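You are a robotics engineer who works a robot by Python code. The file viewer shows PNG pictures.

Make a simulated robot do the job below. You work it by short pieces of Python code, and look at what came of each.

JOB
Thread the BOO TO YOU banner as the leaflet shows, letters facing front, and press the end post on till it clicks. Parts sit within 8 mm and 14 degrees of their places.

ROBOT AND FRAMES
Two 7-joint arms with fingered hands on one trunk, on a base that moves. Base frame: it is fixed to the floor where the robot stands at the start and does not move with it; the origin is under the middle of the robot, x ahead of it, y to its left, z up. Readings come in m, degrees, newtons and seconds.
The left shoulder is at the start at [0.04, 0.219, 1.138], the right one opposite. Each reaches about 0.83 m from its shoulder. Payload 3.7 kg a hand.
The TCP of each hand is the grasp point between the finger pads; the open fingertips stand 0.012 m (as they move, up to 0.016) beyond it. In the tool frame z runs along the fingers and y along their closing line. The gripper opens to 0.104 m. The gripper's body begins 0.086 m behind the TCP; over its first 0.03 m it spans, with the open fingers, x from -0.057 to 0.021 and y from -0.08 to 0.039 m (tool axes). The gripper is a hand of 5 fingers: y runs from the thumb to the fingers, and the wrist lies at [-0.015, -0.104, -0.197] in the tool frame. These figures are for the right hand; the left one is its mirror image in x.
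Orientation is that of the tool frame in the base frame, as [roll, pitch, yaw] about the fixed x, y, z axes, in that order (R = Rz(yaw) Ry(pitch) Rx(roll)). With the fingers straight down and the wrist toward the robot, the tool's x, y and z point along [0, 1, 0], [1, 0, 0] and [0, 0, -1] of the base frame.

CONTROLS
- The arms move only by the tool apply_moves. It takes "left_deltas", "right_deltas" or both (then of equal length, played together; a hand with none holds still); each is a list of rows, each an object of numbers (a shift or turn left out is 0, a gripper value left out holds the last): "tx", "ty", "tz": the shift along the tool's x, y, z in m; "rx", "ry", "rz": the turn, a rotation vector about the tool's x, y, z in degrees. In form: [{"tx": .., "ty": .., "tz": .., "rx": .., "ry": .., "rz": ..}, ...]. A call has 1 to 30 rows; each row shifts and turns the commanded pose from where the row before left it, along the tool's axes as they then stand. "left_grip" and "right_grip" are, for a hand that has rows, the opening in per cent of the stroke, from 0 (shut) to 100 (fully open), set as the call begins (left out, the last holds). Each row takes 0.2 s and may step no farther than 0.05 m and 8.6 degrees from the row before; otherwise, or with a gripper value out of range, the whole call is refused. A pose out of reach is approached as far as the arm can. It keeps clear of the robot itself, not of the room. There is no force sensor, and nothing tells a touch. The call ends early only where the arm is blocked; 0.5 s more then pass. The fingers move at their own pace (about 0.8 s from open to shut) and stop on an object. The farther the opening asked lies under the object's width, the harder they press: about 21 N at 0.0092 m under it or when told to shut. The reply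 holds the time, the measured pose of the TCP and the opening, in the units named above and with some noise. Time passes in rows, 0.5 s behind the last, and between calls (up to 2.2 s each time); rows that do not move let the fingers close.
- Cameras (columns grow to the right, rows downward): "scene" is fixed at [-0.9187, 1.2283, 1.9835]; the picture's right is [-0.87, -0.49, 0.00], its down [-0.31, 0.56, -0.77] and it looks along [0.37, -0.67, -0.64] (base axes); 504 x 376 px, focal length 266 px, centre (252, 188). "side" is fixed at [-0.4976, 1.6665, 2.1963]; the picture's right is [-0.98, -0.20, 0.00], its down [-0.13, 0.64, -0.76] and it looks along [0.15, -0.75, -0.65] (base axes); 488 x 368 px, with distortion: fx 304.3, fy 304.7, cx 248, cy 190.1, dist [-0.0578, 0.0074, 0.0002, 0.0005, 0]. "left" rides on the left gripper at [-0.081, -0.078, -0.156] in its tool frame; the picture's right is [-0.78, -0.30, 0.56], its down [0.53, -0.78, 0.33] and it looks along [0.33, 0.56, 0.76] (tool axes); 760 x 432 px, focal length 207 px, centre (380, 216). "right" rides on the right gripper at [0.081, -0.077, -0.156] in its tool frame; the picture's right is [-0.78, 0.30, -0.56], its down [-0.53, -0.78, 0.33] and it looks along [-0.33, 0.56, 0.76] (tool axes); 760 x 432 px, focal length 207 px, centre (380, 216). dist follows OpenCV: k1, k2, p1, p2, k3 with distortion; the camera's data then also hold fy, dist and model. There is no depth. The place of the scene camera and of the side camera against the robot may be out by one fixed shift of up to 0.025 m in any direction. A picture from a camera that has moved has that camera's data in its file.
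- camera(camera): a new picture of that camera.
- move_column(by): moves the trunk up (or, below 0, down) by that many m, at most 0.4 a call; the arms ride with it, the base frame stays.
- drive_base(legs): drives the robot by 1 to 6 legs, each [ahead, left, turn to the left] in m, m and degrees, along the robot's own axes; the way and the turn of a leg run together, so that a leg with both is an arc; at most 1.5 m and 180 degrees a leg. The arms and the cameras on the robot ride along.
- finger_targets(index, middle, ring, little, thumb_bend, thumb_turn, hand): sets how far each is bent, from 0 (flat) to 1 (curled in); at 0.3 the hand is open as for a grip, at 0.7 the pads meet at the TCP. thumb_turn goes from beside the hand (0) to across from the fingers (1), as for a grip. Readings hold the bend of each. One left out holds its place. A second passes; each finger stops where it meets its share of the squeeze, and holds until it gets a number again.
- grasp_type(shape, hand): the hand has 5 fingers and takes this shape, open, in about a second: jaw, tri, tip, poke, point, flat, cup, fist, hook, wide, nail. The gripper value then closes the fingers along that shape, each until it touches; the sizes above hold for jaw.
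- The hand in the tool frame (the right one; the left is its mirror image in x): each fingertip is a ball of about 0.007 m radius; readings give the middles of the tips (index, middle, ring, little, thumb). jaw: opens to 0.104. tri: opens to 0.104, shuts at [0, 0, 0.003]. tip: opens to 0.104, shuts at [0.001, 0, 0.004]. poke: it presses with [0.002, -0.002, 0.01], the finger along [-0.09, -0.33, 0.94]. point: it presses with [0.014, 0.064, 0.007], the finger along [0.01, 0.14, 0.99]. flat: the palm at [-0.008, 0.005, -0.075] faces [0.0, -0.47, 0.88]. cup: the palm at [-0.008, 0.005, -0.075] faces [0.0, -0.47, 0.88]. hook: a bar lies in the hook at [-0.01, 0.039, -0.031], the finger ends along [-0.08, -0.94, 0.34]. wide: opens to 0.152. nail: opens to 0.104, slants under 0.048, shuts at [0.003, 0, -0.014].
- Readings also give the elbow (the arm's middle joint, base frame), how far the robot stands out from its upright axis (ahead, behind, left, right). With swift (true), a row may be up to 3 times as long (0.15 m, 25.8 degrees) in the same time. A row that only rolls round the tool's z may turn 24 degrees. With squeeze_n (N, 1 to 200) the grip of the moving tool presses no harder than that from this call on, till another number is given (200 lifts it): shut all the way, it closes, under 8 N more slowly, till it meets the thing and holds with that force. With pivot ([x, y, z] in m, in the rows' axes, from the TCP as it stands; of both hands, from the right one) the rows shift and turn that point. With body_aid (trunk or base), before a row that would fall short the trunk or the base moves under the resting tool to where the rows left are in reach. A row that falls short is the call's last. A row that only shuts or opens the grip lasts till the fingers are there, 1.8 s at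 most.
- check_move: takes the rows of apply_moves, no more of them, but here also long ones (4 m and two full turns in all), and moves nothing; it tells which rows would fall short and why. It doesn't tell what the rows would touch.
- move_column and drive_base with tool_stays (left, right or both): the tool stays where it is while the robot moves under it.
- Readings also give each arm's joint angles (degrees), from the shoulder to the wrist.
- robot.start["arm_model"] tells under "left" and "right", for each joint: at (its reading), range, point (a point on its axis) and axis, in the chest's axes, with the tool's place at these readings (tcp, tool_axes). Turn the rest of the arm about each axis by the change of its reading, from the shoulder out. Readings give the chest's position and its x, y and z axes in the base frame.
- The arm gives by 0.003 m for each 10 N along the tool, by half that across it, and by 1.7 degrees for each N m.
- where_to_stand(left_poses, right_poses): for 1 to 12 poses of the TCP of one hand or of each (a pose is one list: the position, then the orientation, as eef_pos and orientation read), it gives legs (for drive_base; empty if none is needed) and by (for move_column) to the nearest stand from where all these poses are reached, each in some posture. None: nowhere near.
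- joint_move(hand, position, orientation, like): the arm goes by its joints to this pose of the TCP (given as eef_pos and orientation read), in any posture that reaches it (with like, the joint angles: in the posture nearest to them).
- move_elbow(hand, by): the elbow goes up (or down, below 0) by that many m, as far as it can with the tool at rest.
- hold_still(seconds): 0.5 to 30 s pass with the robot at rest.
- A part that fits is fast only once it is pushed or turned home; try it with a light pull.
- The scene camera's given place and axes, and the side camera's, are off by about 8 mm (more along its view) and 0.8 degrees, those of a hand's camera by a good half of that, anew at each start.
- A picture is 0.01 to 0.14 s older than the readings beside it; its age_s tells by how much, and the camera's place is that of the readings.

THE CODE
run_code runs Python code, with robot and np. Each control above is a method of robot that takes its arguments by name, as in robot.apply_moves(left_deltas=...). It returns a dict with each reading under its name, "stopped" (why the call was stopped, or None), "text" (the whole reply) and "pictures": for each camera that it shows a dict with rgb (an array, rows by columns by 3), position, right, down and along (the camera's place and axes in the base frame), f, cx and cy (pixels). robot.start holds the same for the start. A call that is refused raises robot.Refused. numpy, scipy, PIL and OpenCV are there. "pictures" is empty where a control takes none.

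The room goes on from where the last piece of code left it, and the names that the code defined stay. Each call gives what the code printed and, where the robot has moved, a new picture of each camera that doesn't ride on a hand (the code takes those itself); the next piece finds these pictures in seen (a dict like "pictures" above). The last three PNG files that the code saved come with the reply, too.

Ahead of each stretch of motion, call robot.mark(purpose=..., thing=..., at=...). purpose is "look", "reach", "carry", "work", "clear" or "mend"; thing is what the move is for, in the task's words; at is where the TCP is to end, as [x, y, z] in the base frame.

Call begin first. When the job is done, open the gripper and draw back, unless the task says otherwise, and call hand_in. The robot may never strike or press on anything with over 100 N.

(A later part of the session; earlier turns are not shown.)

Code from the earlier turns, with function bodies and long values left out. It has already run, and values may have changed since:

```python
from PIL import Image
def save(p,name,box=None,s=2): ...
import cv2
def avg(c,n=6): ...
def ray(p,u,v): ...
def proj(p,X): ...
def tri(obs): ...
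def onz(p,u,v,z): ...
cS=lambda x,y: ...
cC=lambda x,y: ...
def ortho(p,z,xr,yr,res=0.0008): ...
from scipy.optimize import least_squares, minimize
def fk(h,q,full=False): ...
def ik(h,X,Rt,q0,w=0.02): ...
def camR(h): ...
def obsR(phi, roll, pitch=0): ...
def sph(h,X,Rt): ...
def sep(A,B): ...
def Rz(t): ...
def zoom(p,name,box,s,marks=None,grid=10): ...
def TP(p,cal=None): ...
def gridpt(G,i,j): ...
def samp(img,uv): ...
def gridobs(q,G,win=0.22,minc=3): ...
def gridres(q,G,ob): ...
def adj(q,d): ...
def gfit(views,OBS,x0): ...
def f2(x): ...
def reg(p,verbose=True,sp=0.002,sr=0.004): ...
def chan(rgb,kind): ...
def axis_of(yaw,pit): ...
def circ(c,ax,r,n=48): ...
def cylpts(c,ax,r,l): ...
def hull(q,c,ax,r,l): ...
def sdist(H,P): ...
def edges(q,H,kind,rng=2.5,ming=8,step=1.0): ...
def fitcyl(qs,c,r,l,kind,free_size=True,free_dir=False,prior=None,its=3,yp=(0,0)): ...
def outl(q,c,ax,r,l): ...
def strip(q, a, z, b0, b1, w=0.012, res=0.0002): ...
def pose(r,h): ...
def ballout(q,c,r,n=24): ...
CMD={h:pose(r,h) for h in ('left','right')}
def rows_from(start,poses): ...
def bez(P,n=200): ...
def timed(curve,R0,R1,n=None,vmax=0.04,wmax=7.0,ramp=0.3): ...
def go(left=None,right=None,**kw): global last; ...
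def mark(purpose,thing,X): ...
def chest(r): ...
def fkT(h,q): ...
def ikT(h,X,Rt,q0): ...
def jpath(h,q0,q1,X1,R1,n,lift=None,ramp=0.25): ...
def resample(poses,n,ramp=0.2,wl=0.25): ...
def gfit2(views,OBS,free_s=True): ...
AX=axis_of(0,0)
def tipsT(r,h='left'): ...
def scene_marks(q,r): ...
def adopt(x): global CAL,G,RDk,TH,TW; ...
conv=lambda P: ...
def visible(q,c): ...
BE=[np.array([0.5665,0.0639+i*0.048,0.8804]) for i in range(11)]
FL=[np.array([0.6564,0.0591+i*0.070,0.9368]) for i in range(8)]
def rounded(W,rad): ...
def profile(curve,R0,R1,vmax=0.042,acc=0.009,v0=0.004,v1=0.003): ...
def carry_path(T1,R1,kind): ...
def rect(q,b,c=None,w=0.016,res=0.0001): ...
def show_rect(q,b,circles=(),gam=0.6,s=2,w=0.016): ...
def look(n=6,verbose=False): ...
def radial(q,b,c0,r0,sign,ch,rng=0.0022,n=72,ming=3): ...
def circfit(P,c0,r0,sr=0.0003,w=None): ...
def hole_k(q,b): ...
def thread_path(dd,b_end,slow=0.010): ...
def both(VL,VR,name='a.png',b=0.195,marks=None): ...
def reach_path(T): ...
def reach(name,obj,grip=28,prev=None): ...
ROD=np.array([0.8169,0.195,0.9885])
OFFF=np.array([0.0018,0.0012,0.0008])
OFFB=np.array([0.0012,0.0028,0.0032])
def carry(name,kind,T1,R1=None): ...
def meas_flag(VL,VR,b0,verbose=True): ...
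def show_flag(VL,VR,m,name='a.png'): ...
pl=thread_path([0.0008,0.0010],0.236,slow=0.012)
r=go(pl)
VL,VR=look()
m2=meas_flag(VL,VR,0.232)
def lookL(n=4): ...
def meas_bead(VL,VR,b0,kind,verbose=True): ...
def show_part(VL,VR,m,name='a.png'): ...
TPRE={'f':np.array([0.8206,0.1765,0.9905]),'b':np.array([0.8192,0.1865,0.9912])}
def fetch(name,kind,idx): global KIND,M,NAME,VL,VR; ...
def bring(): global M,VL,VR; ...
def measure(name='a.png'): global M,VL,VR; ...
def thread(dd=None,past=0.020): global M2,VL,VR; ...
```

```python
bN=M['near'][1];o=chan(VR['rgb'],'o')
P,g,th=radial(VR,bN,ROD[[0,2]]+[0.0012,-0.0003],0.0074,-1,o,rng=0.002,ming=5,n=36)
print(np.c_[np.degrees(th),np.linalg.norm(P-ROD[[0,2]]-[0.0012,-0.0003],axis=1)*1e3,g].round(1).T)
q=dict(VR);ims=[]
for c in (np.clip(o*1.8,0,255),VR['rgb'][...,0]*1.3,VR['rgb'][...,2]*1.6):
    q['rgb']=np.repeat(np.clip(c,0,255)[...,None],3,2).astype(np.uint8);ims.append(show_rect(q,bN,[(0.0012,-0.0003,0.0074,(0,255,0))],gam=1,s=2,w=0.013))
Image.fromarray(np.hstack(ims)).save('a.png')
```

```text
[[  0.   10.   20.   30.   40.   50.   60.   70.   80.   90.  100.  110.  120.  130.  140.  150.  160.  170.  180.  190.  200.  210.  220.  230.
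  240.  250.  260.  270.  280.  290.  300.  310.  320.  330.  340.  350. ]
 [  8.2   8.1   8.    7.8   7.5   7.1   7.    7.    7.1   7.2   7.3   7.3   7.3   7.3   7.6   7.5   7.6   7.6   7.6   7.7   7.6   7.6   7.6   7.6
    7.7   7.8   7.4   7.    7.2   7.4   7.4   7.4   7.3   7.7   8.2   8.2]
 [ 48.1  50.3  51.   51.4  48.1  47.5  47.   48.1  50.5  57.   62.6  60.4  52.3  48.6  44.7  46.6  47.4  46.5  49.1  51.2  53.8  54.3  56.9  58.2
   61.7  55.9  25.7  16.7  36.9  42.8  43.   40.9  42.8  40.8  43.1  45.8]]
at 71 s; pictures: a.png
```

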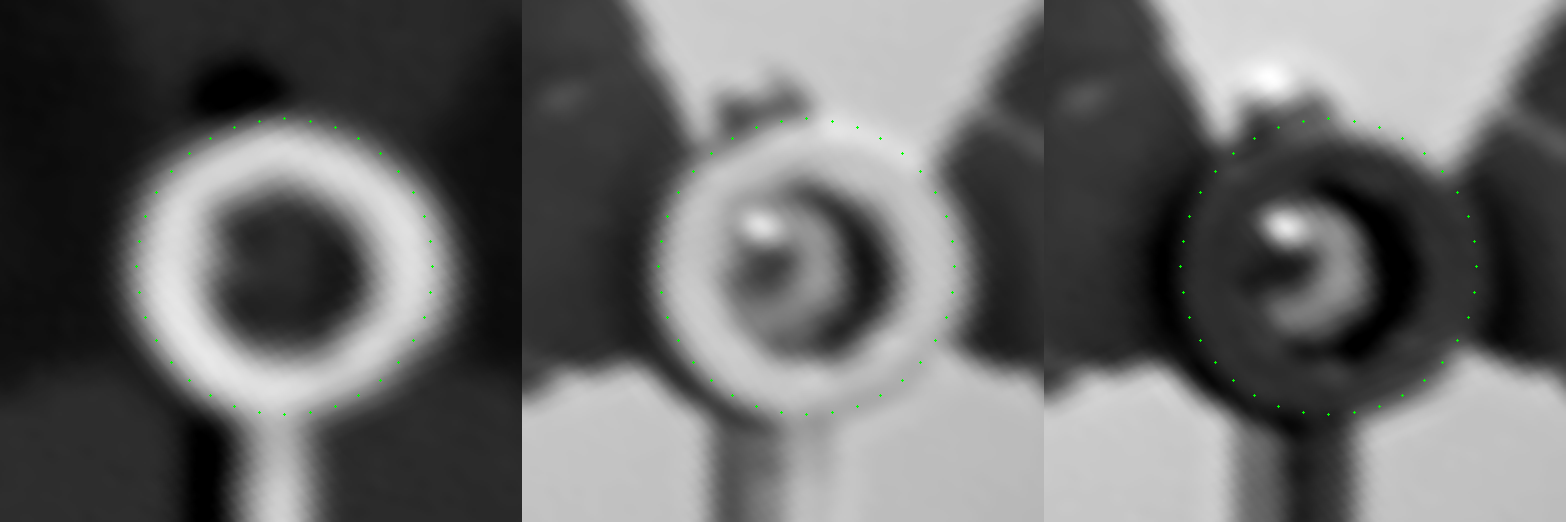

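```python
def lin(rgb): return 255*(rgb/255.)**2.2
def circfit(P,c0,r0,sr=0.0003,w=None):
    def f(x):
        d=P-x[:2];th=np.arctan2(d[:,1],d[:,0])
        return np.r_[(np.linalg.norm(d,axis=1)-x[2]-x[3]*np.cos(2*th))/0.00025,(x[2]-r0)/sr,x[3]/0.0002]
    s=least_squares(f,np.r_[c0,r0,0],loss='soft_l1',x_scale=0.001)
    return s.x[:3],np.median(abs(s.fun))*0.25
def meas_flag(VL,VR,b0,verbose=True):
    g=lin(VR['rgb']);o=(g[...,0]-1.4*g[...,2])*1.5;c=ROD[[0,2]].copy();bN=b0-0.017
    for it in range(4):
        P,gg,th=radial(VR,bN,c,0.0072,-1,o,rng=0.003 if it==0 else 0.0015,ming=8);m=abs(th-1.5*np.pi)>0.5;y,e2=circfit(P[m],c,0.0072,0.001);c=y[:2]
    x=np.r_[c[0],b0,c[1],0,0];oR,dR=ray(VR,*proj(VR,[c[0],bN,c[1]])[0]);near=lambda x:x[:3]-axis_of(x[3],x[4])*0.017
    for it in range(3):
        ax=axis_of(x[3],x[4]);E=edges(VL,hull(VL,x[:3],ax,0.0071,0.034),'o',rng=3.5 if it==0 else 1.5,ming=14)
        s=least_squares(lambda x:np.r_[sdist(hull(VL,x[:3],axis_of(x[3],x[4]),0.0071,0.034),E)/0.3,np.cross(near(x)-oR,dR)/0.00003,x[3:]/0.03],x,loss='cauchy',x_scale=[.001]*3+[.03]*2);x=s.x
    ax=axis_of(x[3],x[4]);far=x[:3]+ax*0.017;nr=x[:3]-ax*0.017
    g=VR['rgb'].astype(float);ch=(g[...,0]-g[...,2])/(g[...,0]+g[...,2]+20)*150;cf=nr[[0,2]]
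    for it in range(3):
        P,gg,th=radial(VR,far[1],cf,0.0046,+1,ch,rng=0.0015,ming=5);z,e3=circfit(P,cf,0.0046,0.0004);cf=z[:2]
    R0=ROD[[0,2]]
    if verbose: print('near',((nr[[0,2]]-R0)*1e3).round(2),'r',round(y[2]*1e3,2),round(e2,2),'| b',round(x[1],4),'yaw,pit',np.degrees(x[3:]).round(1),'far(left cam)',((far[[0,2]]-R0)*1e3).round(2),'| far(see-through)',((z[:2]-R0)*1e3).round(2),'r',round(z[2]*1e3,2),round(e3,2))
    return dict(near=nr,far=far,see=np.array([z[0],far[1],z[1]]),c=x[:3],ax=ax,rN=y[2],rF=z[2],E=E)
measure('m.png')
assert abs(M['near'][0]-ROD[0]-0.0014)<0.0004
thread([-0.00125,0.0004])
fetch('third black bead','k',8)
```

```text
near [ 2.17 -0.6 ] r 7.47 0.1 | b 0.1733 yaw,pit [-0.7 -0.2] far(left cam) [ 2.61 -0.7 ] | far(see-through) [ 0.89 -0.37] r 4.05 0.14
in hand [  77.1   80.7 -158.7] cam-cmd [-78.4 -84.  156. ]
Traceback (most recent call last):
  File "code45", line 25, in <module>
    assert abs(M['near'][0]-ROD[0]-0.0014)<0.0004
           ^^^^^^^^^^^^^^^^^^^^^^^^^^^^^^^^^^^^^^
AssertionError
at 71 s; pictures: m.png
```

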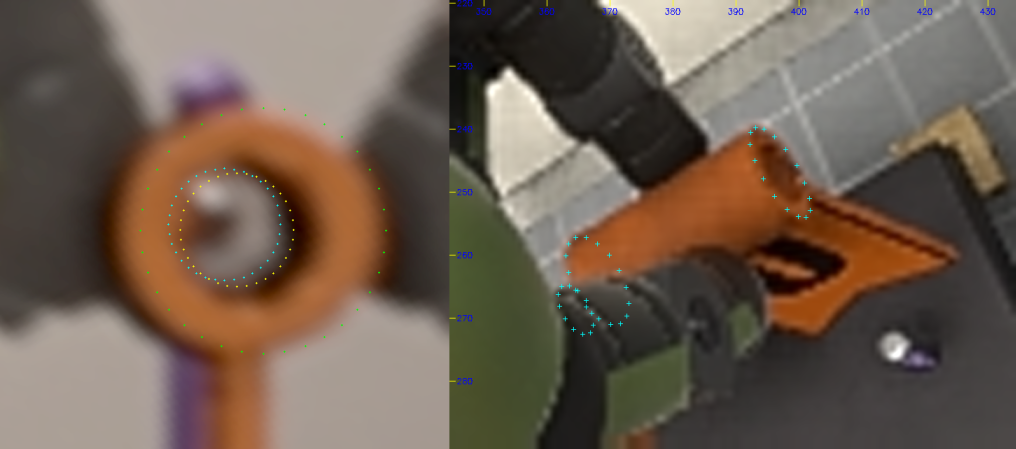

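```python
def meas_flag(VL,VR,b0,verbose=True):
    g=lin(VR['rgb']);o=(g[...,0]-1.4*g[...,2])*1.5;c=ROD[[0,2]].copy();bN=b0-0.017
    for it in range(4):
        P,gg,th=radial(VR,bN,c,0.0072,-1,o,rng=0.003 if it==0 else 0.0015,ming=8);m=abs(th-1.5*np.pi)>0.5;y,e2=circfit(P[m],c,0.0072,0.001);c=y[:2]
    oR=VR['position'];dR=np.array([c[0],bN,c[1]])-oR;dR/=dR[1]
    cen=lambda x:oR+dR*(x[0]-oR[1])+axis_of(x[1],x[2])*0.017
    x=np.r_[bN,0,0,0.0071]
    for it in range(3):
        E=edges(VL,hull(VL,cen(x),axis_of(x[1],x[2]),x[3],0.034),'o',rng=3.5 if it==0 else 1.5,ming=14)
        s=least_squares(lambda x:np.r_[sdist(hull(VL,cen(x),axis_of(x[1],x[2]),x[3],0.034),E)/0.3,x[1:3]/0.03,(x[3]-0.0071)/0.0001],x,loss='cauchy',x_scale=[.001,.03,.03,.0002]);x=s.x
    ax=axis_of(x[1],x[2]);cc=cen(x);far=cc+ax*0.017;nr=cc-ax*0.017
    g=VR['rgb'].astype(float);ch=(g[...,0]-g[...,2])/(g[...,0]+g[...,2]+20)*150;cf=nr[[0,2]]
    for it in range(3):
        P,gg,th=radial(VR,far[1],cf,0.0046,+1,ch,rng=0.0015,ming=5);z,e3=circfit(P,cf,0.0046,0.0004);cf=z[:2]
    R0=ROD[[0,2]]
    if verbose: print('near',((nr[[0,2]]-R0)*1e3).round(2),'r',round(y[2]*1e3,2),round(e2,2),'| b',round(cc[1],4),'yaw,pit',np.degrees(x[1:3]).round(1),'far(left cam)',((far[[0,2]]-R0)*1e3).round(2),'| far(see-through)',((z[:2]-R0)*1e3).round(2),'r',round(z[2]*1e3,2),round(e3,2))
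    return dict(near=nr,far=far,see=np.array([z[0],far[1],z[1]]),c=cc,ax=ax,rN=y[2],rF=z[2],E=E)
def meas_bead(VL,VR,b0,kind,verbose=True):
    g=VR['rgb'].astype(float);ch=-g[...,0] if kind=='k' else chan(VR['rgb'],'g');R0=ROD[[0,2]];c=R0.copy();bN=b0-0.006
    gl=lin(VR['rgb']);cho=-g.mean(2) if kind=='k' else (2*gl[...,1]-gl[...,0]-gl[...,2])*3
    for it in range(3):
        P,gg,th=radial(VR,bN,c,0.0094,-1,cho,rng=0.003 if it==0 else 0.0015,ming=10 if kind=='k' else 5);m=(abs(np.sin(th))>(0.62 if kind=='k' else -1));y,e2=circfit(P[m],c,0.0094,0.0002);c=y[:2]
    cf=c.copy()
    for it in range(3):
        P,gg,th=radial(VR,b0+0.006,cf,0.0051,+1,ch,rng=0.0013);z,e3=circfit(P,cf,0.0051,0.0005);cf=z[:2]
    oR=VR['position'];dR=np.array([c[0],bN,c[1]])-oR;dR/=dR[1];cen=lambda x:oR+dR*(x[0]-oR[1])+AX*0.006;x=np.r_[bN]
    for it in range(3):
        E=edges(VL,hull(VL,cen(x),AX,0.0092,0.012),kind,rng=3.5 if it==0 else 1.5,ming=14)
        x=least_squares(lambda x:sdist(hull(VL,cen(x),AX,0.0092,0.012),E)/0.5,x,loss='cauchy',x_scale=0.001).x
    x=cen(x)
    if verbose: print('near',((c-R0)*1e3).round(2),'r',round(y[2]*1e3,2),round(e2,2),'| b',round(x[1],4),'| hole',((cf-R0)*1e3).round(2),'r',round(z[2]*1e3,2),round(e3,2))
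    return dict(near=np.array([c[0],bN,c[1]]),far=np.array([cf[0],b0+0.006,cf[1]]),see=np.array([cf[0],b0+0.006,cf[1]]),c=x,ax=AX,rN=y[2],rF=z[2],kind=kind)
measure('m.png')
```

```text
near [ 1.31 -0.62] r 7.47 0.11 | b 0.1737 yaw,pit [-2.2 -3.1] far(left cam) [ 2.63 -2.47] | far(see-through) [ 0.73 -0.39] r 4.07 0.16
in hand [  76.7   81.2 -159.6] cam-cmd [-78.5 -84.  156. ]
at 71 s; pictures: m.png
```

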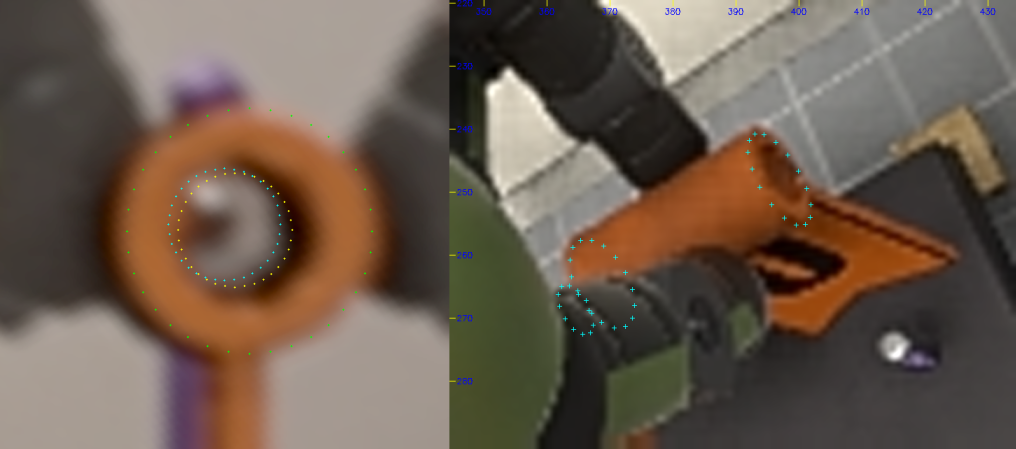

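```python
thread([-0.0013,0.00055])
TPRE['f']=np.array([0.8200,0.1765,0.9906]);TPRE['b']=np.array([0.8186,0.1865,0.9912])
fetch('third black bead','k',8)
```

```text
left t 73.8 at [0.8184 0.2325 0.9931] err mm [-0.9 -2.2  2. ] deg [-0.  -0.1 -0.3] w 0.0102
near [0.02 0.77] r 7.45 0.09 | b 0.2309 yaw,pit [0.2 0.4] far(left cam) [-0.12  0.98] | far(see-through) [-0.31  0.2 ] r 5.35 0.1
dd [-1.3   0.55] slip [-0.2 -0.9  1.7] trailing face past tip 18.9
left t 79.1 at [0.569  0.45   0.8857] err mm [ 1.3 -0.7  2.1] deg [-0.  -0.  -0.1] w 0.0298
part [-0.2  0.3  0.1] from camera [  76.4   80.  -158.2]
left t 80.2 at [0.5691 0.4498 0.8857] err mm [ 1.4 -0.9  2.1] deg [-0.1 -0.1 -0.1] w 0.015
left t 84.0 at [0.8182 0.1839 0.9929] err mm [-0.4 -2.6  1.7] deg [-0.  -0.  -0.1] w 0.0138
[-0.0015, 0.0121, 0.0037] [0.0, -0.0159, 0.0019]
near [-0.79 -0.43] r 9.5 0.08 | b 0.1828 | hole [-1.16 -0.77] r 4.62 0.14
in hand [  75.9   80.6 -158.8] cam-cmd [-78.4 -84.3 155.7]
at 84 s; pictures: scene, side, t.png, p.png, a.png
```

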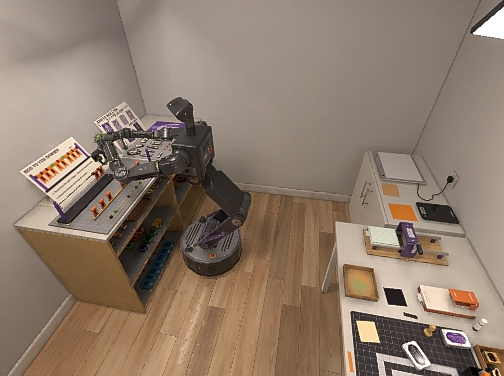

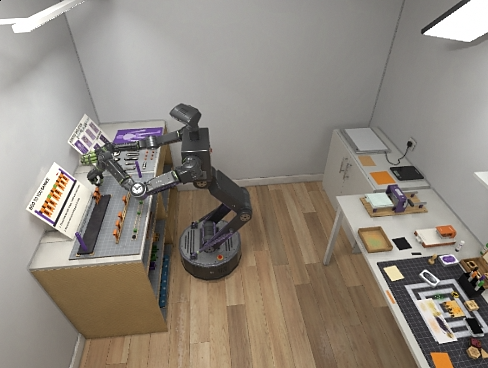

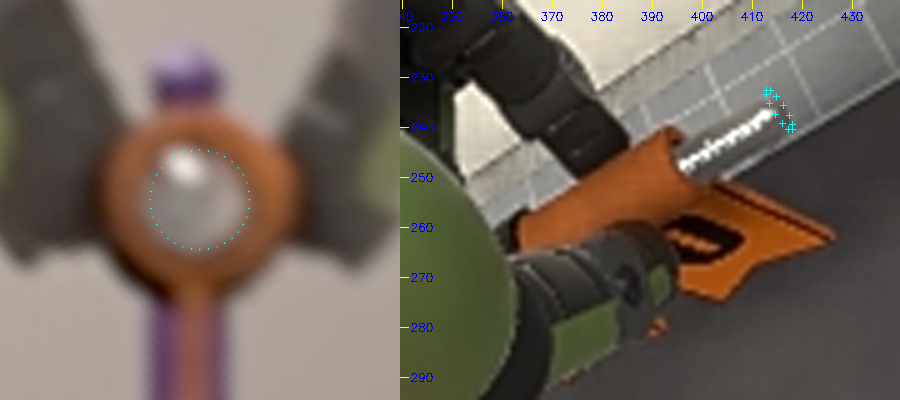

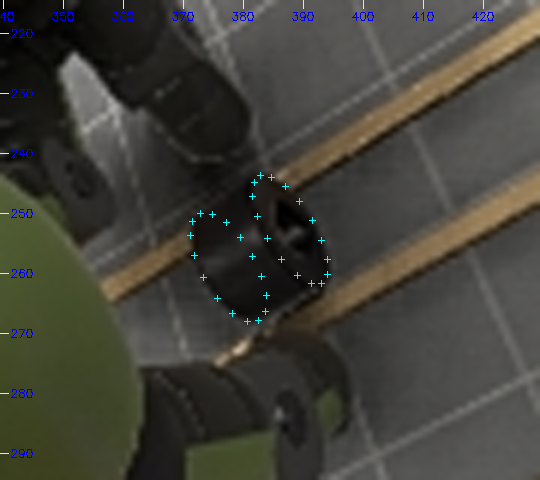

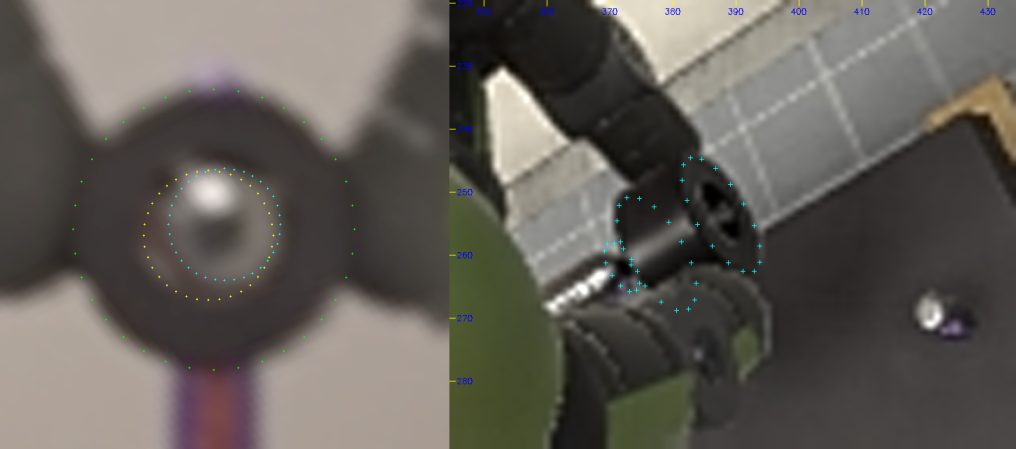

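```python
thread([0.00085,0.0003])
fetch('second flag O','f',5)
```

```text
left t 86.2 at [0.8172 0.223  0.9934] err mm [-2.2 -1.7  1.9] deg [-0.  -0.  -0.2] w 0.0135
near [-0.88  0.19] r 9.38 0.1 | b 0.2214 | hole [-0.57  0.01] r 4.89 0.09
dd [0.85 0.3 ] slip [ 0.  -0.   0.5] trailing face past tip 20.4
left t 90.1 at [0.6583 0.4099 0.9405] err mm [ 0.1 -0.4  2.9] deg [-0.1  0.  -0.2] w 0.0259
part [-0.2 -0.4 -1.3] from camera [  77.1   80.7 -157.4]
left t 91.6 at [0.6587 0.4096 0.941 ] err mm [ 0.5 -0.7  3.4] deg [-0.1 -0.1 -0.2] w 0.008
left t 95.5 at [0.8191 0.1746 0.9929] err mm [-0.9 -1.9  2.3] deg [-0.  -0.1 -0.2] w 0.0077
[-0.0006, 0.0099, 0.0028] [0.0006, -0.0138, 0.0027]
near [ 0.41 -0.23] r 7.35 0.05 | b 0.1732 yaw,pit [-1.8 -1.4] far(left cam) [ 1.48 -1.08] | far(see-through) [ 0.15 -0.13] r 4.22 0.15
in hand [  75.8   81.4 -158.7] cam-cmd [-78.  -84.7 155.9]
at 96 s; pictures: scene, side, t.png, p.png, a.png
```

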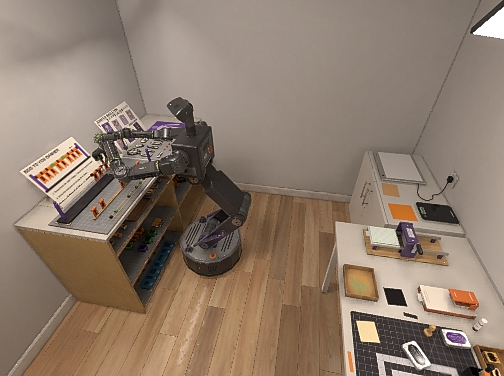

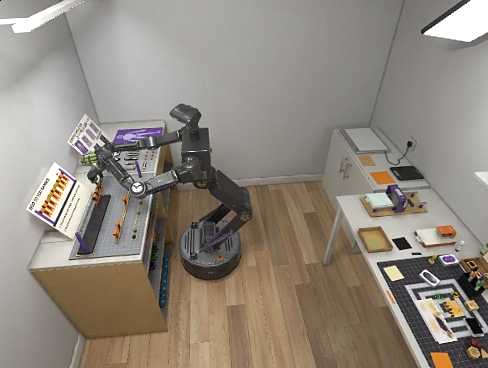

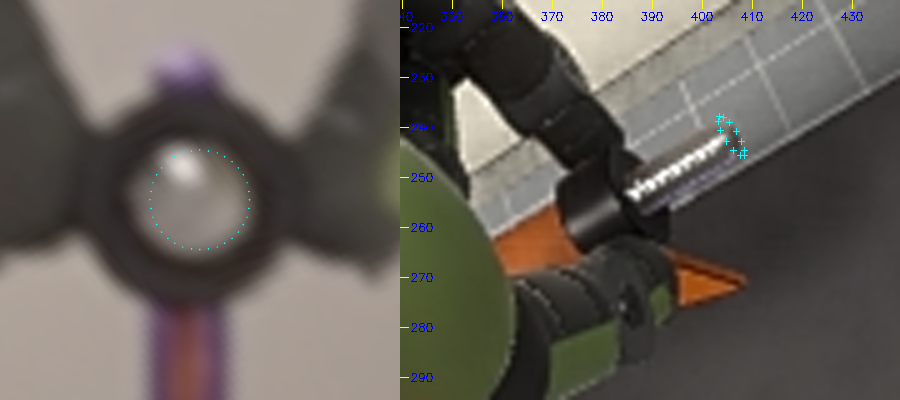

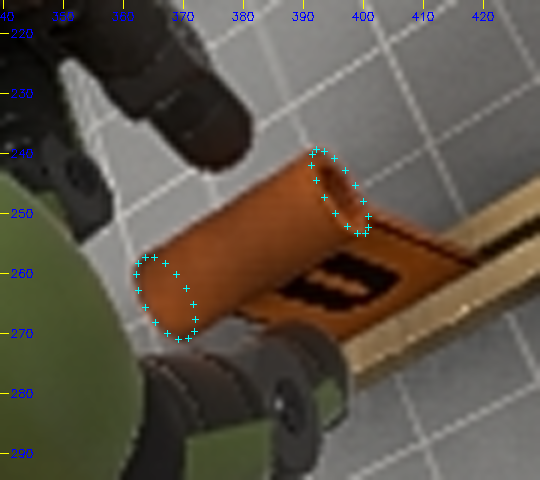

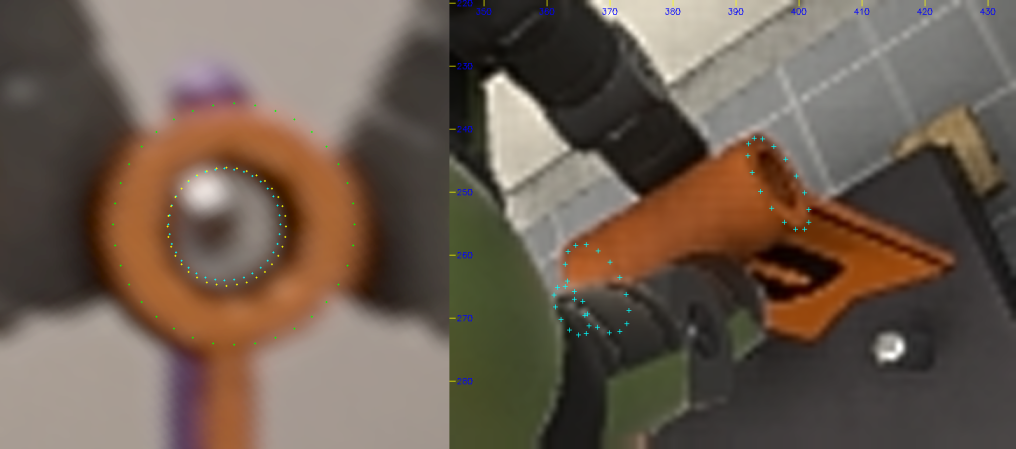

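```python
thread([-0.0003,0.0])
fetch('first green bead','g',6)
```

```text
left t 97.8 at [0.8198 0.2351 0.9922] err mm [ 0.1 -0.1  1.6] deg [-0.  -0.1 -0.2] w 0.0078
near [-0.49 -0.22] r 7.46 0.09 | b 0.2332 yaw,pit [-0.7  0.3] far(left cam) [-0.1  -0.07] | far(see-through) [-0.2   0.03] r 5.47 0.08
dd [-0.3  0. ] slip [ 0.3 -0.1  0.9] trailing face past tip 21.2
left t 102.8 at [0.5677 0.3518 0.8848] err mm [ 0.  -2.9  1.2] deg [-0.1 -0.1 -0.2] w 0.0301
part [-0.3 -0.2  1.3] from camera [  77.1   81.2 -157.5]
left t 104.3 at [0.5677 0.3523 0.8843] err mm [-0.  -2.4  0.7] deg [-0.  -0.1 -0.2] w 0.0131
left t 107.6 at [0.8194 0.1844 0.9937] err mm [ 0.8 -2.1  2.5] deg [-0.  -0.  -0.2] w 0.0141
[-0.0001, 0.0126, 0.0044] [-0.0008, -0.017, 0.0022]
near [0.11 0.66] r 9.91 0.28 | b 0.1833 | hole [0.03 0.69] r 4.64 0.06
in hand [  76.4   81.1 -158. ] cam-cmd [-78.  -84.3 156. ]
at 108 s; pictures: scene, side, t.png, p.png, a.png
```

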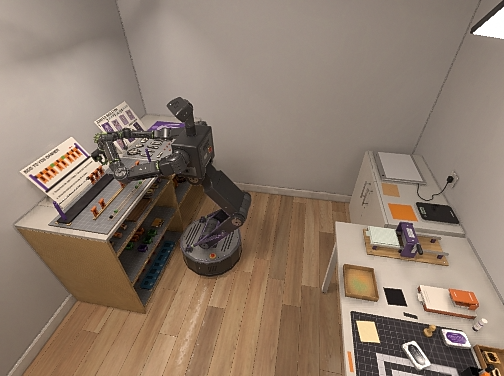

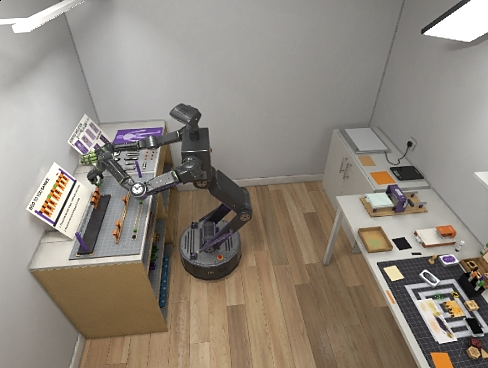

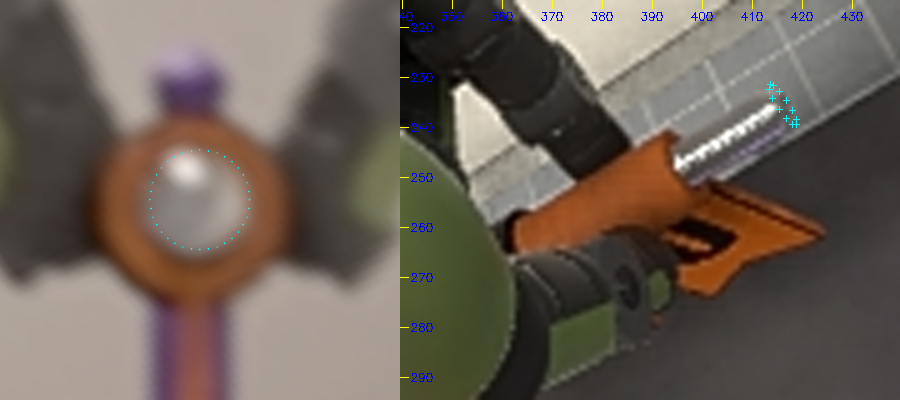

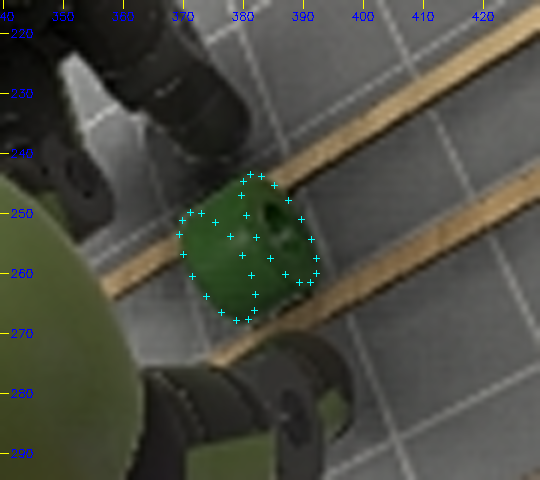

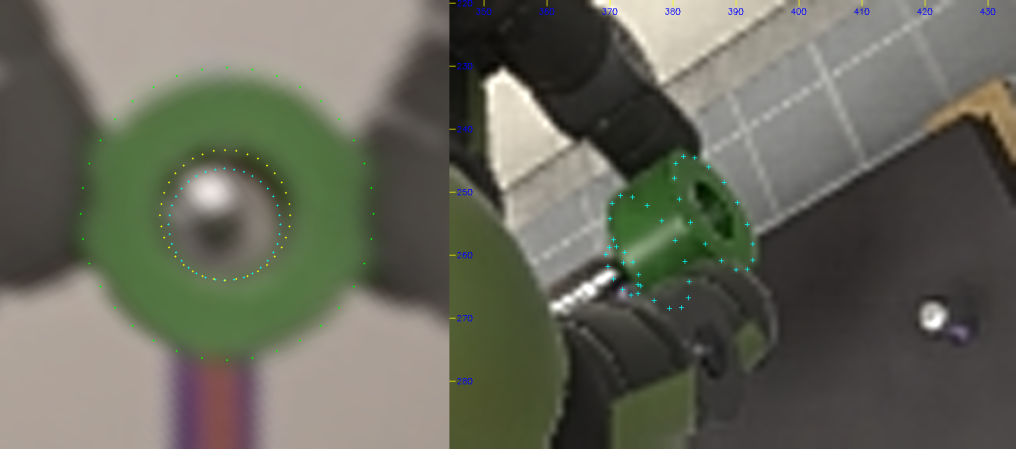

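```python
thread([0.0,-0.0007])
fetch('second green bead','g',9)
```

```text
left t 110.0 at [0.8186 0.2223 0.9927] err mm [-0.  -1.9  2.2] deg [-0.1 -0.1 -0.2] w 0.0142
near [-0.97  0.53] r 9.99 0.26 | b 0.2206 | hole [-0.92  0.43] r 5.27 0.14
dd [ 0.  -0.7] slip [-0.4  0.2  0.4] trailing face past tip 19.6
left t 114.5 at [0.569  0.4984 0.8865] err mm [ 1.3 -0.3  2.9] deg [-0.2  0.1 -0.1] w 0.0307
part [-0.7 -0.6  2.1] from camera [  76.    79.1 -157. ]
left t 116.0 at [0.5689 0.4984 0.887 ] err mm [ 1.2 -0.3  3.4] deg [-0.2  0.  -0.1] w 0.0141
left t 120.8 at [0.8191 0.1857 0.993 ] err mm [ 0.5 -0.8  1.8] deg [-0.1  0.  -0.1] w 0.014
[-0.0014, 0.0121, 0.0047] [-0.0005, -0.017, 0.0013]
near [-1.25 -1.32] r 10.05 0.14 | b 0.1826 | hole [-1.19 -0.83] r 4.75 0.09
in hand [  75.2   80.  -159.3] cam-cmd [-78.1 -83.8 155.2]
at 121 s; pictures: scene, side, t.png, p.png, a.png
```

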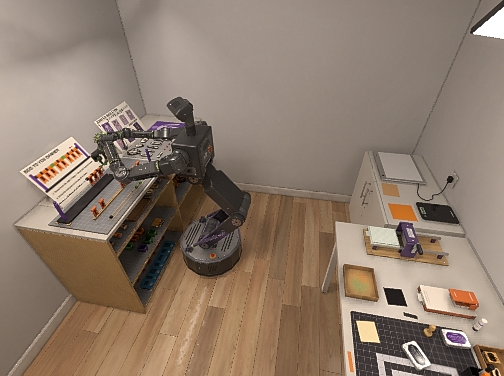

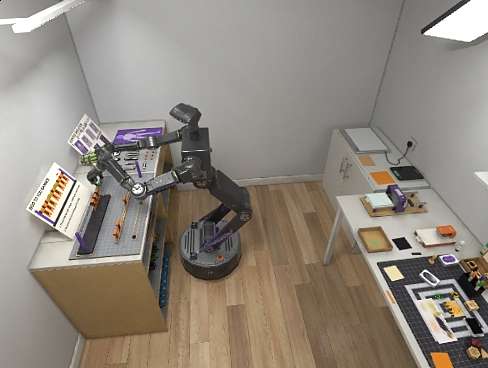

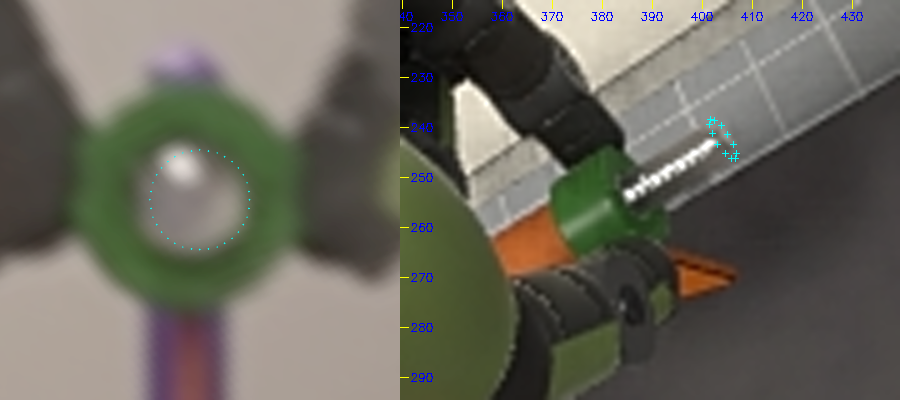

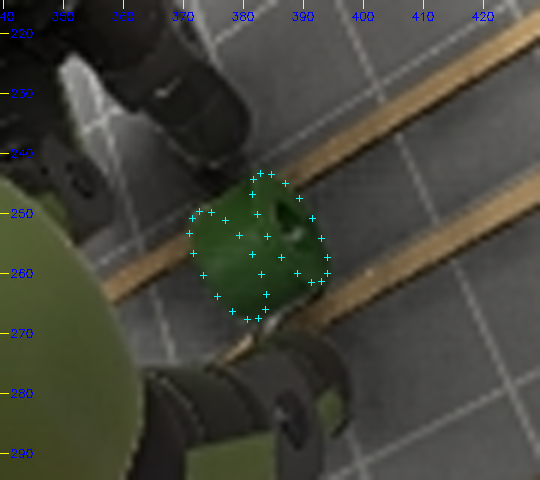

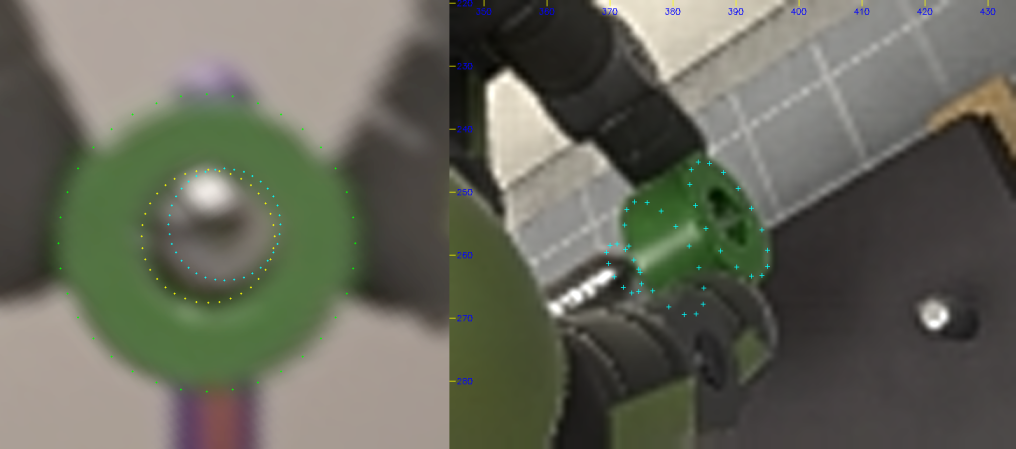

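```python
thread([0.0012,0.0008])
fetch('flag T','f',7)
```

```text
left t 122.9 at [0.8195 0.2222 0.9927] err mm [-0.3 -2.6  0.7] deg [-0.  -0.  -0.2] w 0.0141
near [-1.04 -0.19] r 10.09 0.18 | b 0.2193 | hole [-0.54  0.08] r 5.2 0.11
dd [1.2 0.8] slip [ 0.4 -0.7  0.2] trailing face past tip 18.3
left t 127.4 at [0.6594 0.5507 0.9395] err mm [1.2 0.4 1.9] deg [-0.2  0.  -0.1] w 0.0287
part [-0.2 -0.5 -1.4] from camera [  76.1   80.  -158.6]
left t 129.6 at [0.6592 0.5502 0.9408] err mm [ 1.  -0.1  3.2] deg [-0.2 -0.1 -0.1] w 0.0103
left t 134.0 at [0.819  0.1752 0.9928] err mm [-1.  -1.3  2.2] deg [-0.1 -0.1 -0.1] w 0.0086
[-0.0008, 0.0107, 0.0042] [-0.0005, -0.0131, 0.0035]
near [ 0.99 -0.7 ] r 7.4 0.08 | b 0.1732 yaw,pit [ 0.3 -0.9] far(left cam) [ 0.79 -1.22] | far(see-through) [ 0.11 -0.29] r 4.49 0.15
in hand [  76.5   80.1 -159. ] cam-cmd [-78.7 -83.4 155.9]
at 134 s; pictures: scene, side, t.png, p.png, a.png
```

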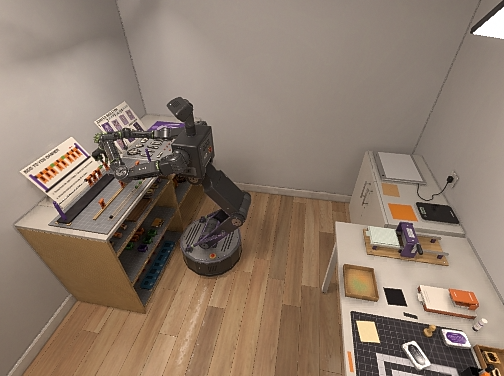

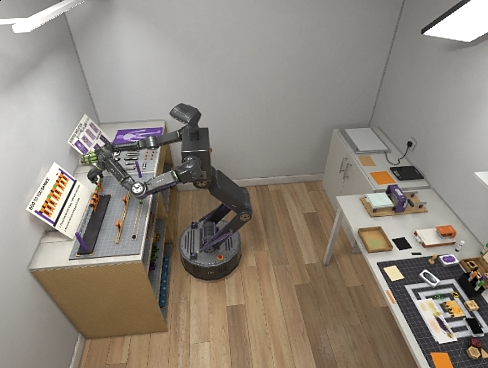

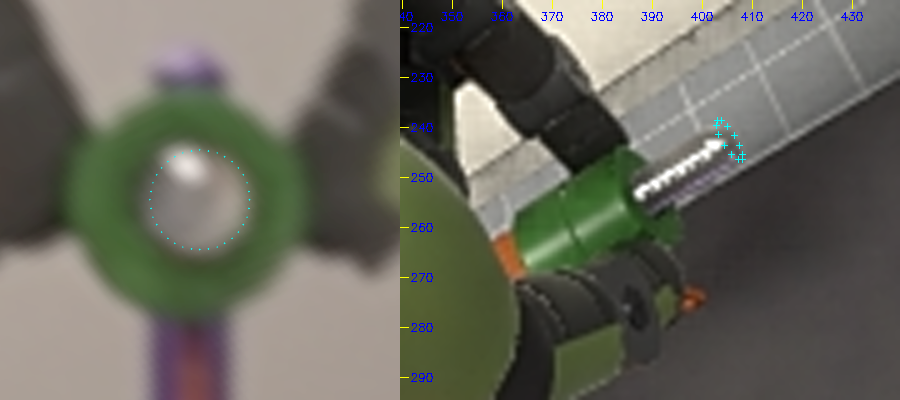

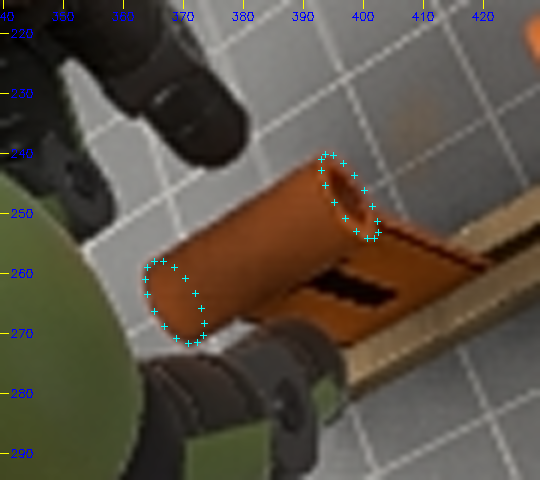

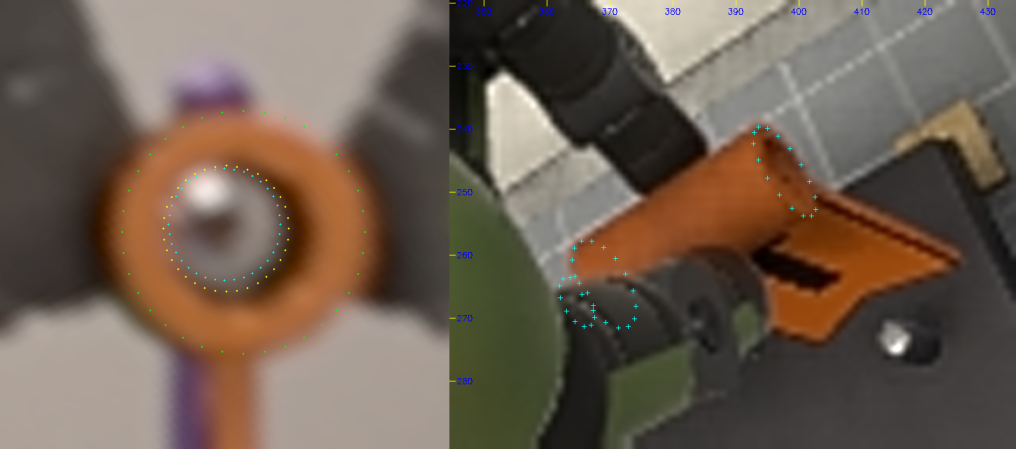

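```python
thread([-0.0005,0.00035])
fetch('fourth black bead','k',10)
```

```text
left t 136.5 at [0.8194 0.2345 0.9932] err mm [-0.1 -0.8  2.2] deg [-0.1  0.  -0.1] w 0.01
near [0.04 0.04] r 7.52 0.08 | b 0.2317 yaw,pit [-0.   0.8] far(left cam) [0.05 0.49] | far(see-through) [-0.07  0.18] r 5.42 0.08
dd [-0.5   0.35] slip [-0.5 -0.1  1.6] trailing face past tip 19.7
left t 141.9 at [0.5688 0.5464 0.8838] err mm [ 1.1 -0.3  0.2] deg [-0.1 -0.1 -0.1] w 0.0311
part [-0.1  0.2  0.1] from camera [  75.6   80.7 -158.2]
left t 143.0 at [0.5688 0.5463 0.8839] err mm [ 1.1 -0.4  0.3] deg [-0.2 -0.1 -0.1] w 0.0125
left t 147.2 at [0.8195 0.184  0.9949] err mm [ 0.9 -2.5  3.7] deg [-0.1  0.  -0.1] w 0.013
[-0.0012, 0.0135, 0.0049] [-0.0009, -0.0133, 0.0027]
near [1.16 0.91] r 9.55 0.15 | b 0.1827 | hole [1.27 1.33] r 5.13 0.17
in hand [  77.5   80.7 -158.2] cam-cmd [-78.  -84.5 156.4]
at 147 s; pictures: scene, side, t.png, p.png, a.png
```

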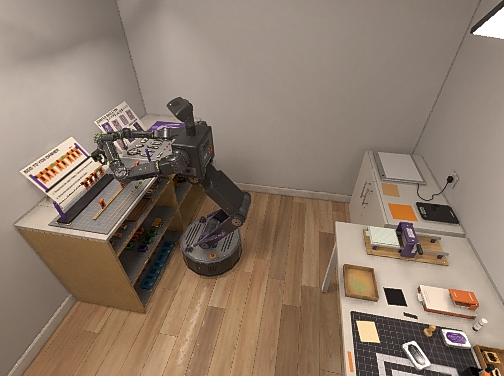

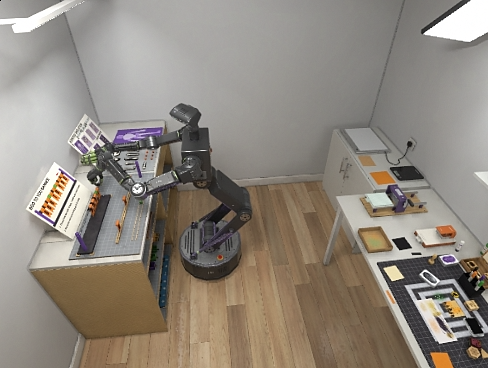

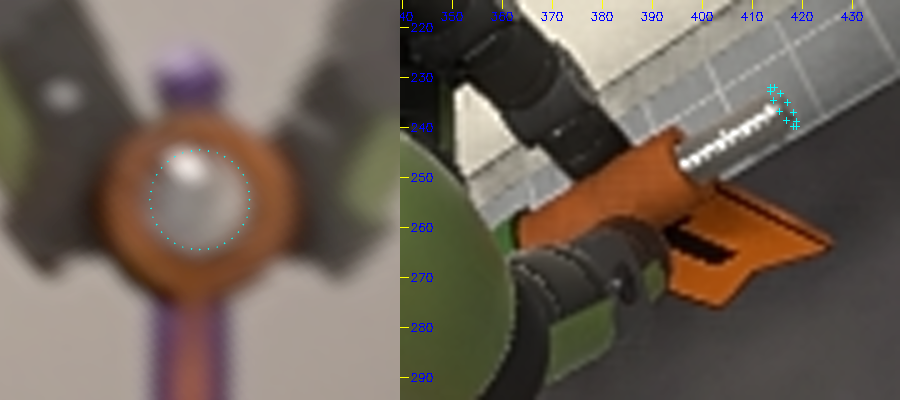

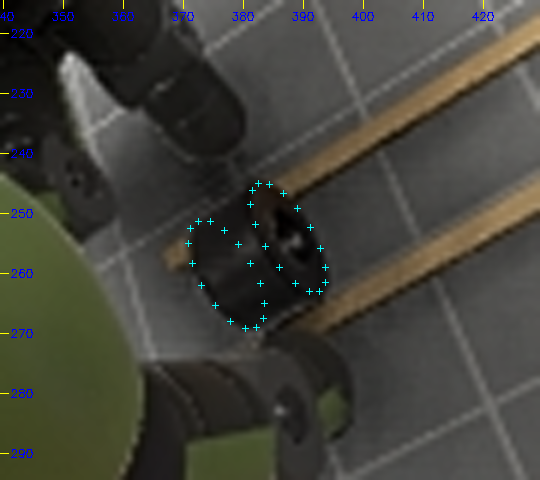

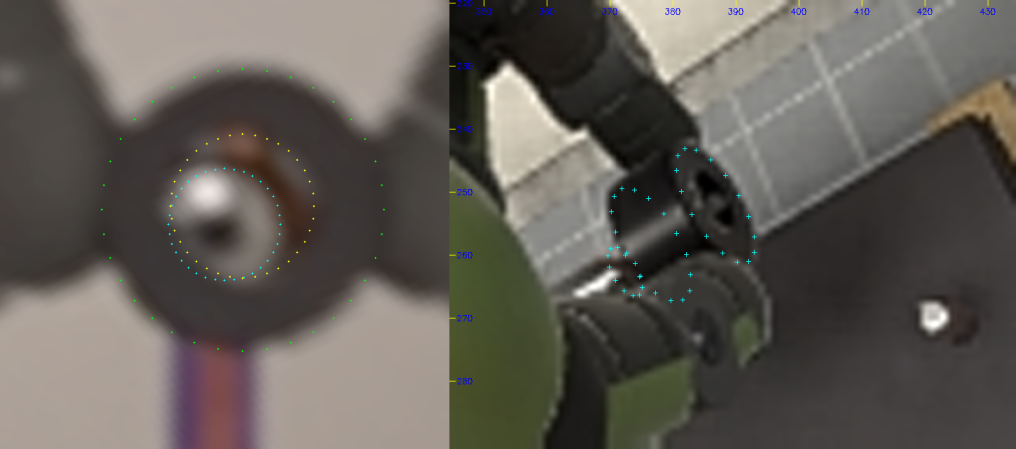

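```python
thread([-0.0010,-0.0011])
fetch('third flag O','f',6)
```

```text
left t 149.6 at [0.817  0.2236 0.9919] err mm [-0.6 -1.2  1.8] deg [-0.1 -0.1 -0.1] w 0.0129
near [-1.16 -0.6 ] r 9.35 0.09 | b 0.2213 | hole [-0.47  0.02] r 4.84 0.06
dd [-1.  -1.1] slip [0.5 0.1 0.5] trailing face past tip 20.3
left t 153.8 at [0.6581 0.4795 0.938 ] err mm [-0.1 -0.8  0.4] deg [-0.2 -0.1 -0.1] w 0.0251
part [-0.4 -0.6 -1. ] from camera [  76.3   81.2 -156.8]
left t 154.9 at [0.658  0.4795 0.9381] err mm [-0.2 -0.8  0.5] deg [-0.1  0.  -0.1] w 0.0096
left t 159.1 at [0.8185 0.176  0.9925] err mm [-1.5 -0.5  1.9] deg [-0.1 -0.1 -0.1] w 0.0096
[-0.0014, 0.0102, 0.0044] [-0.0001, -0.0132, 0.0028]
near [-1.42  0.61] r 7.28 0.04 | b 0.1747 yaw,pit [-1.4 -2.4] far(left cam) [-0.56 -0.82] | far(see-through) [-0.84  0.18] r 4.44 0.09
in hand [  75.6   82.3 -158. ] cam-cmd [-79.7 -84.1 155.8]
at 159 s; pictures: scene, side, t.png, p.png, a.png
```

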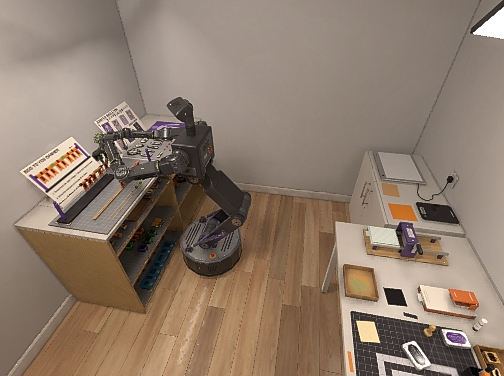

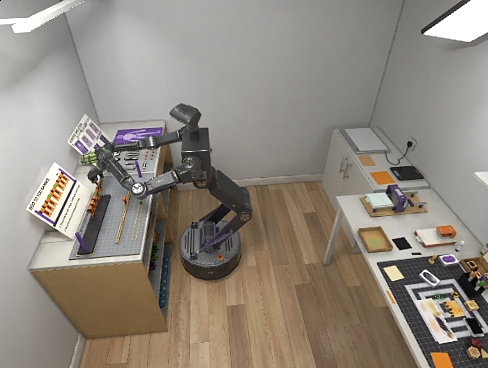

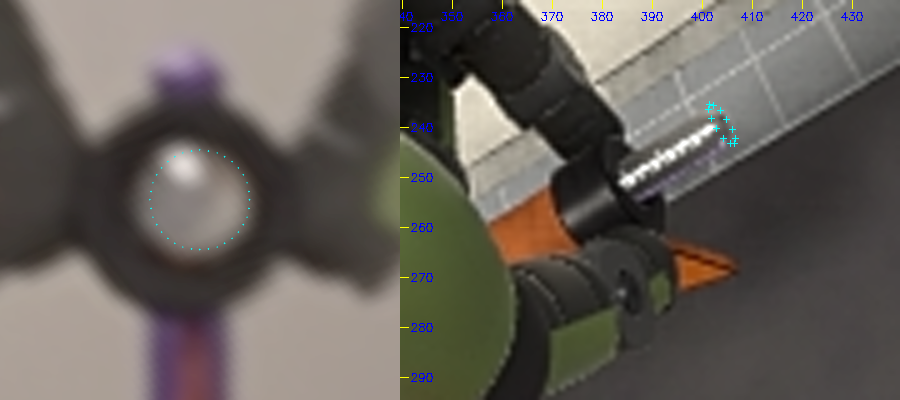

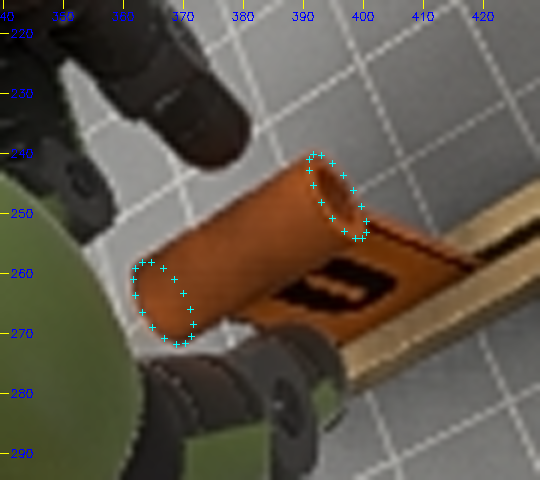

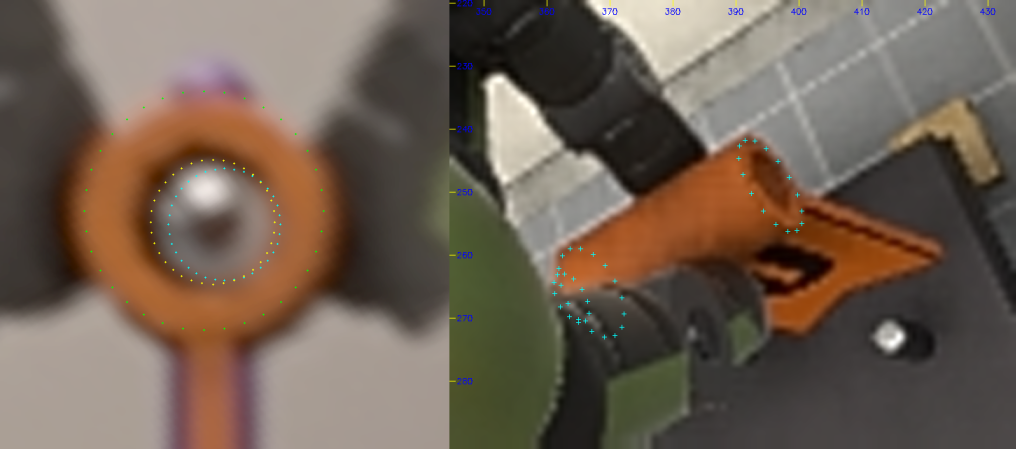

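```python
thread([0.0010,-0.0004])
fetch('third green bead','g',4)
```

```text
left t 161.4 at [0.8213 0.2334 0.9912] err mm [ 0.3 -0.3  1. ] deg [-0.1 -0.1 -0.1] w 0.0048
near [-0.13 -0.26] r 7.48 0.08 | b 0.2347 yaw,pit [-0.3  0.9] far(left cam) [0.02 0.25] | far(see-through) [-0.12 -0.06] r 5.54 0.08
dd [ 1.  -0.4] slip [-0.8  2.2  1.4] trailing face past tip 22.7
Traceback (most recent call last):
  File "code54", line 2, in <module>
    thread([0.0010,-0.0004])
    ~~~~~~^^^^^^^^^^^^^^^^^^
  File "code43", line 14, in thread
    assert np.linalg.norm(slip)<0.003 and np.linalg.norm((M2['near']-ROD)[[0,2]])<0.002 and r['left_width']>0.006,'check'
           ^^^^^^^^^^^^^^^^^^^^^^^^^^^^^^^^^^^^^^^^^^^^^^^^^^^^^^^^^^^^^^^^^^^^^^^^^^^^^^^^^^^^^^^^^^^^^^^^^^^^^^
AssertionError: check
at 161 s; pictures: scene, side, t.png
```

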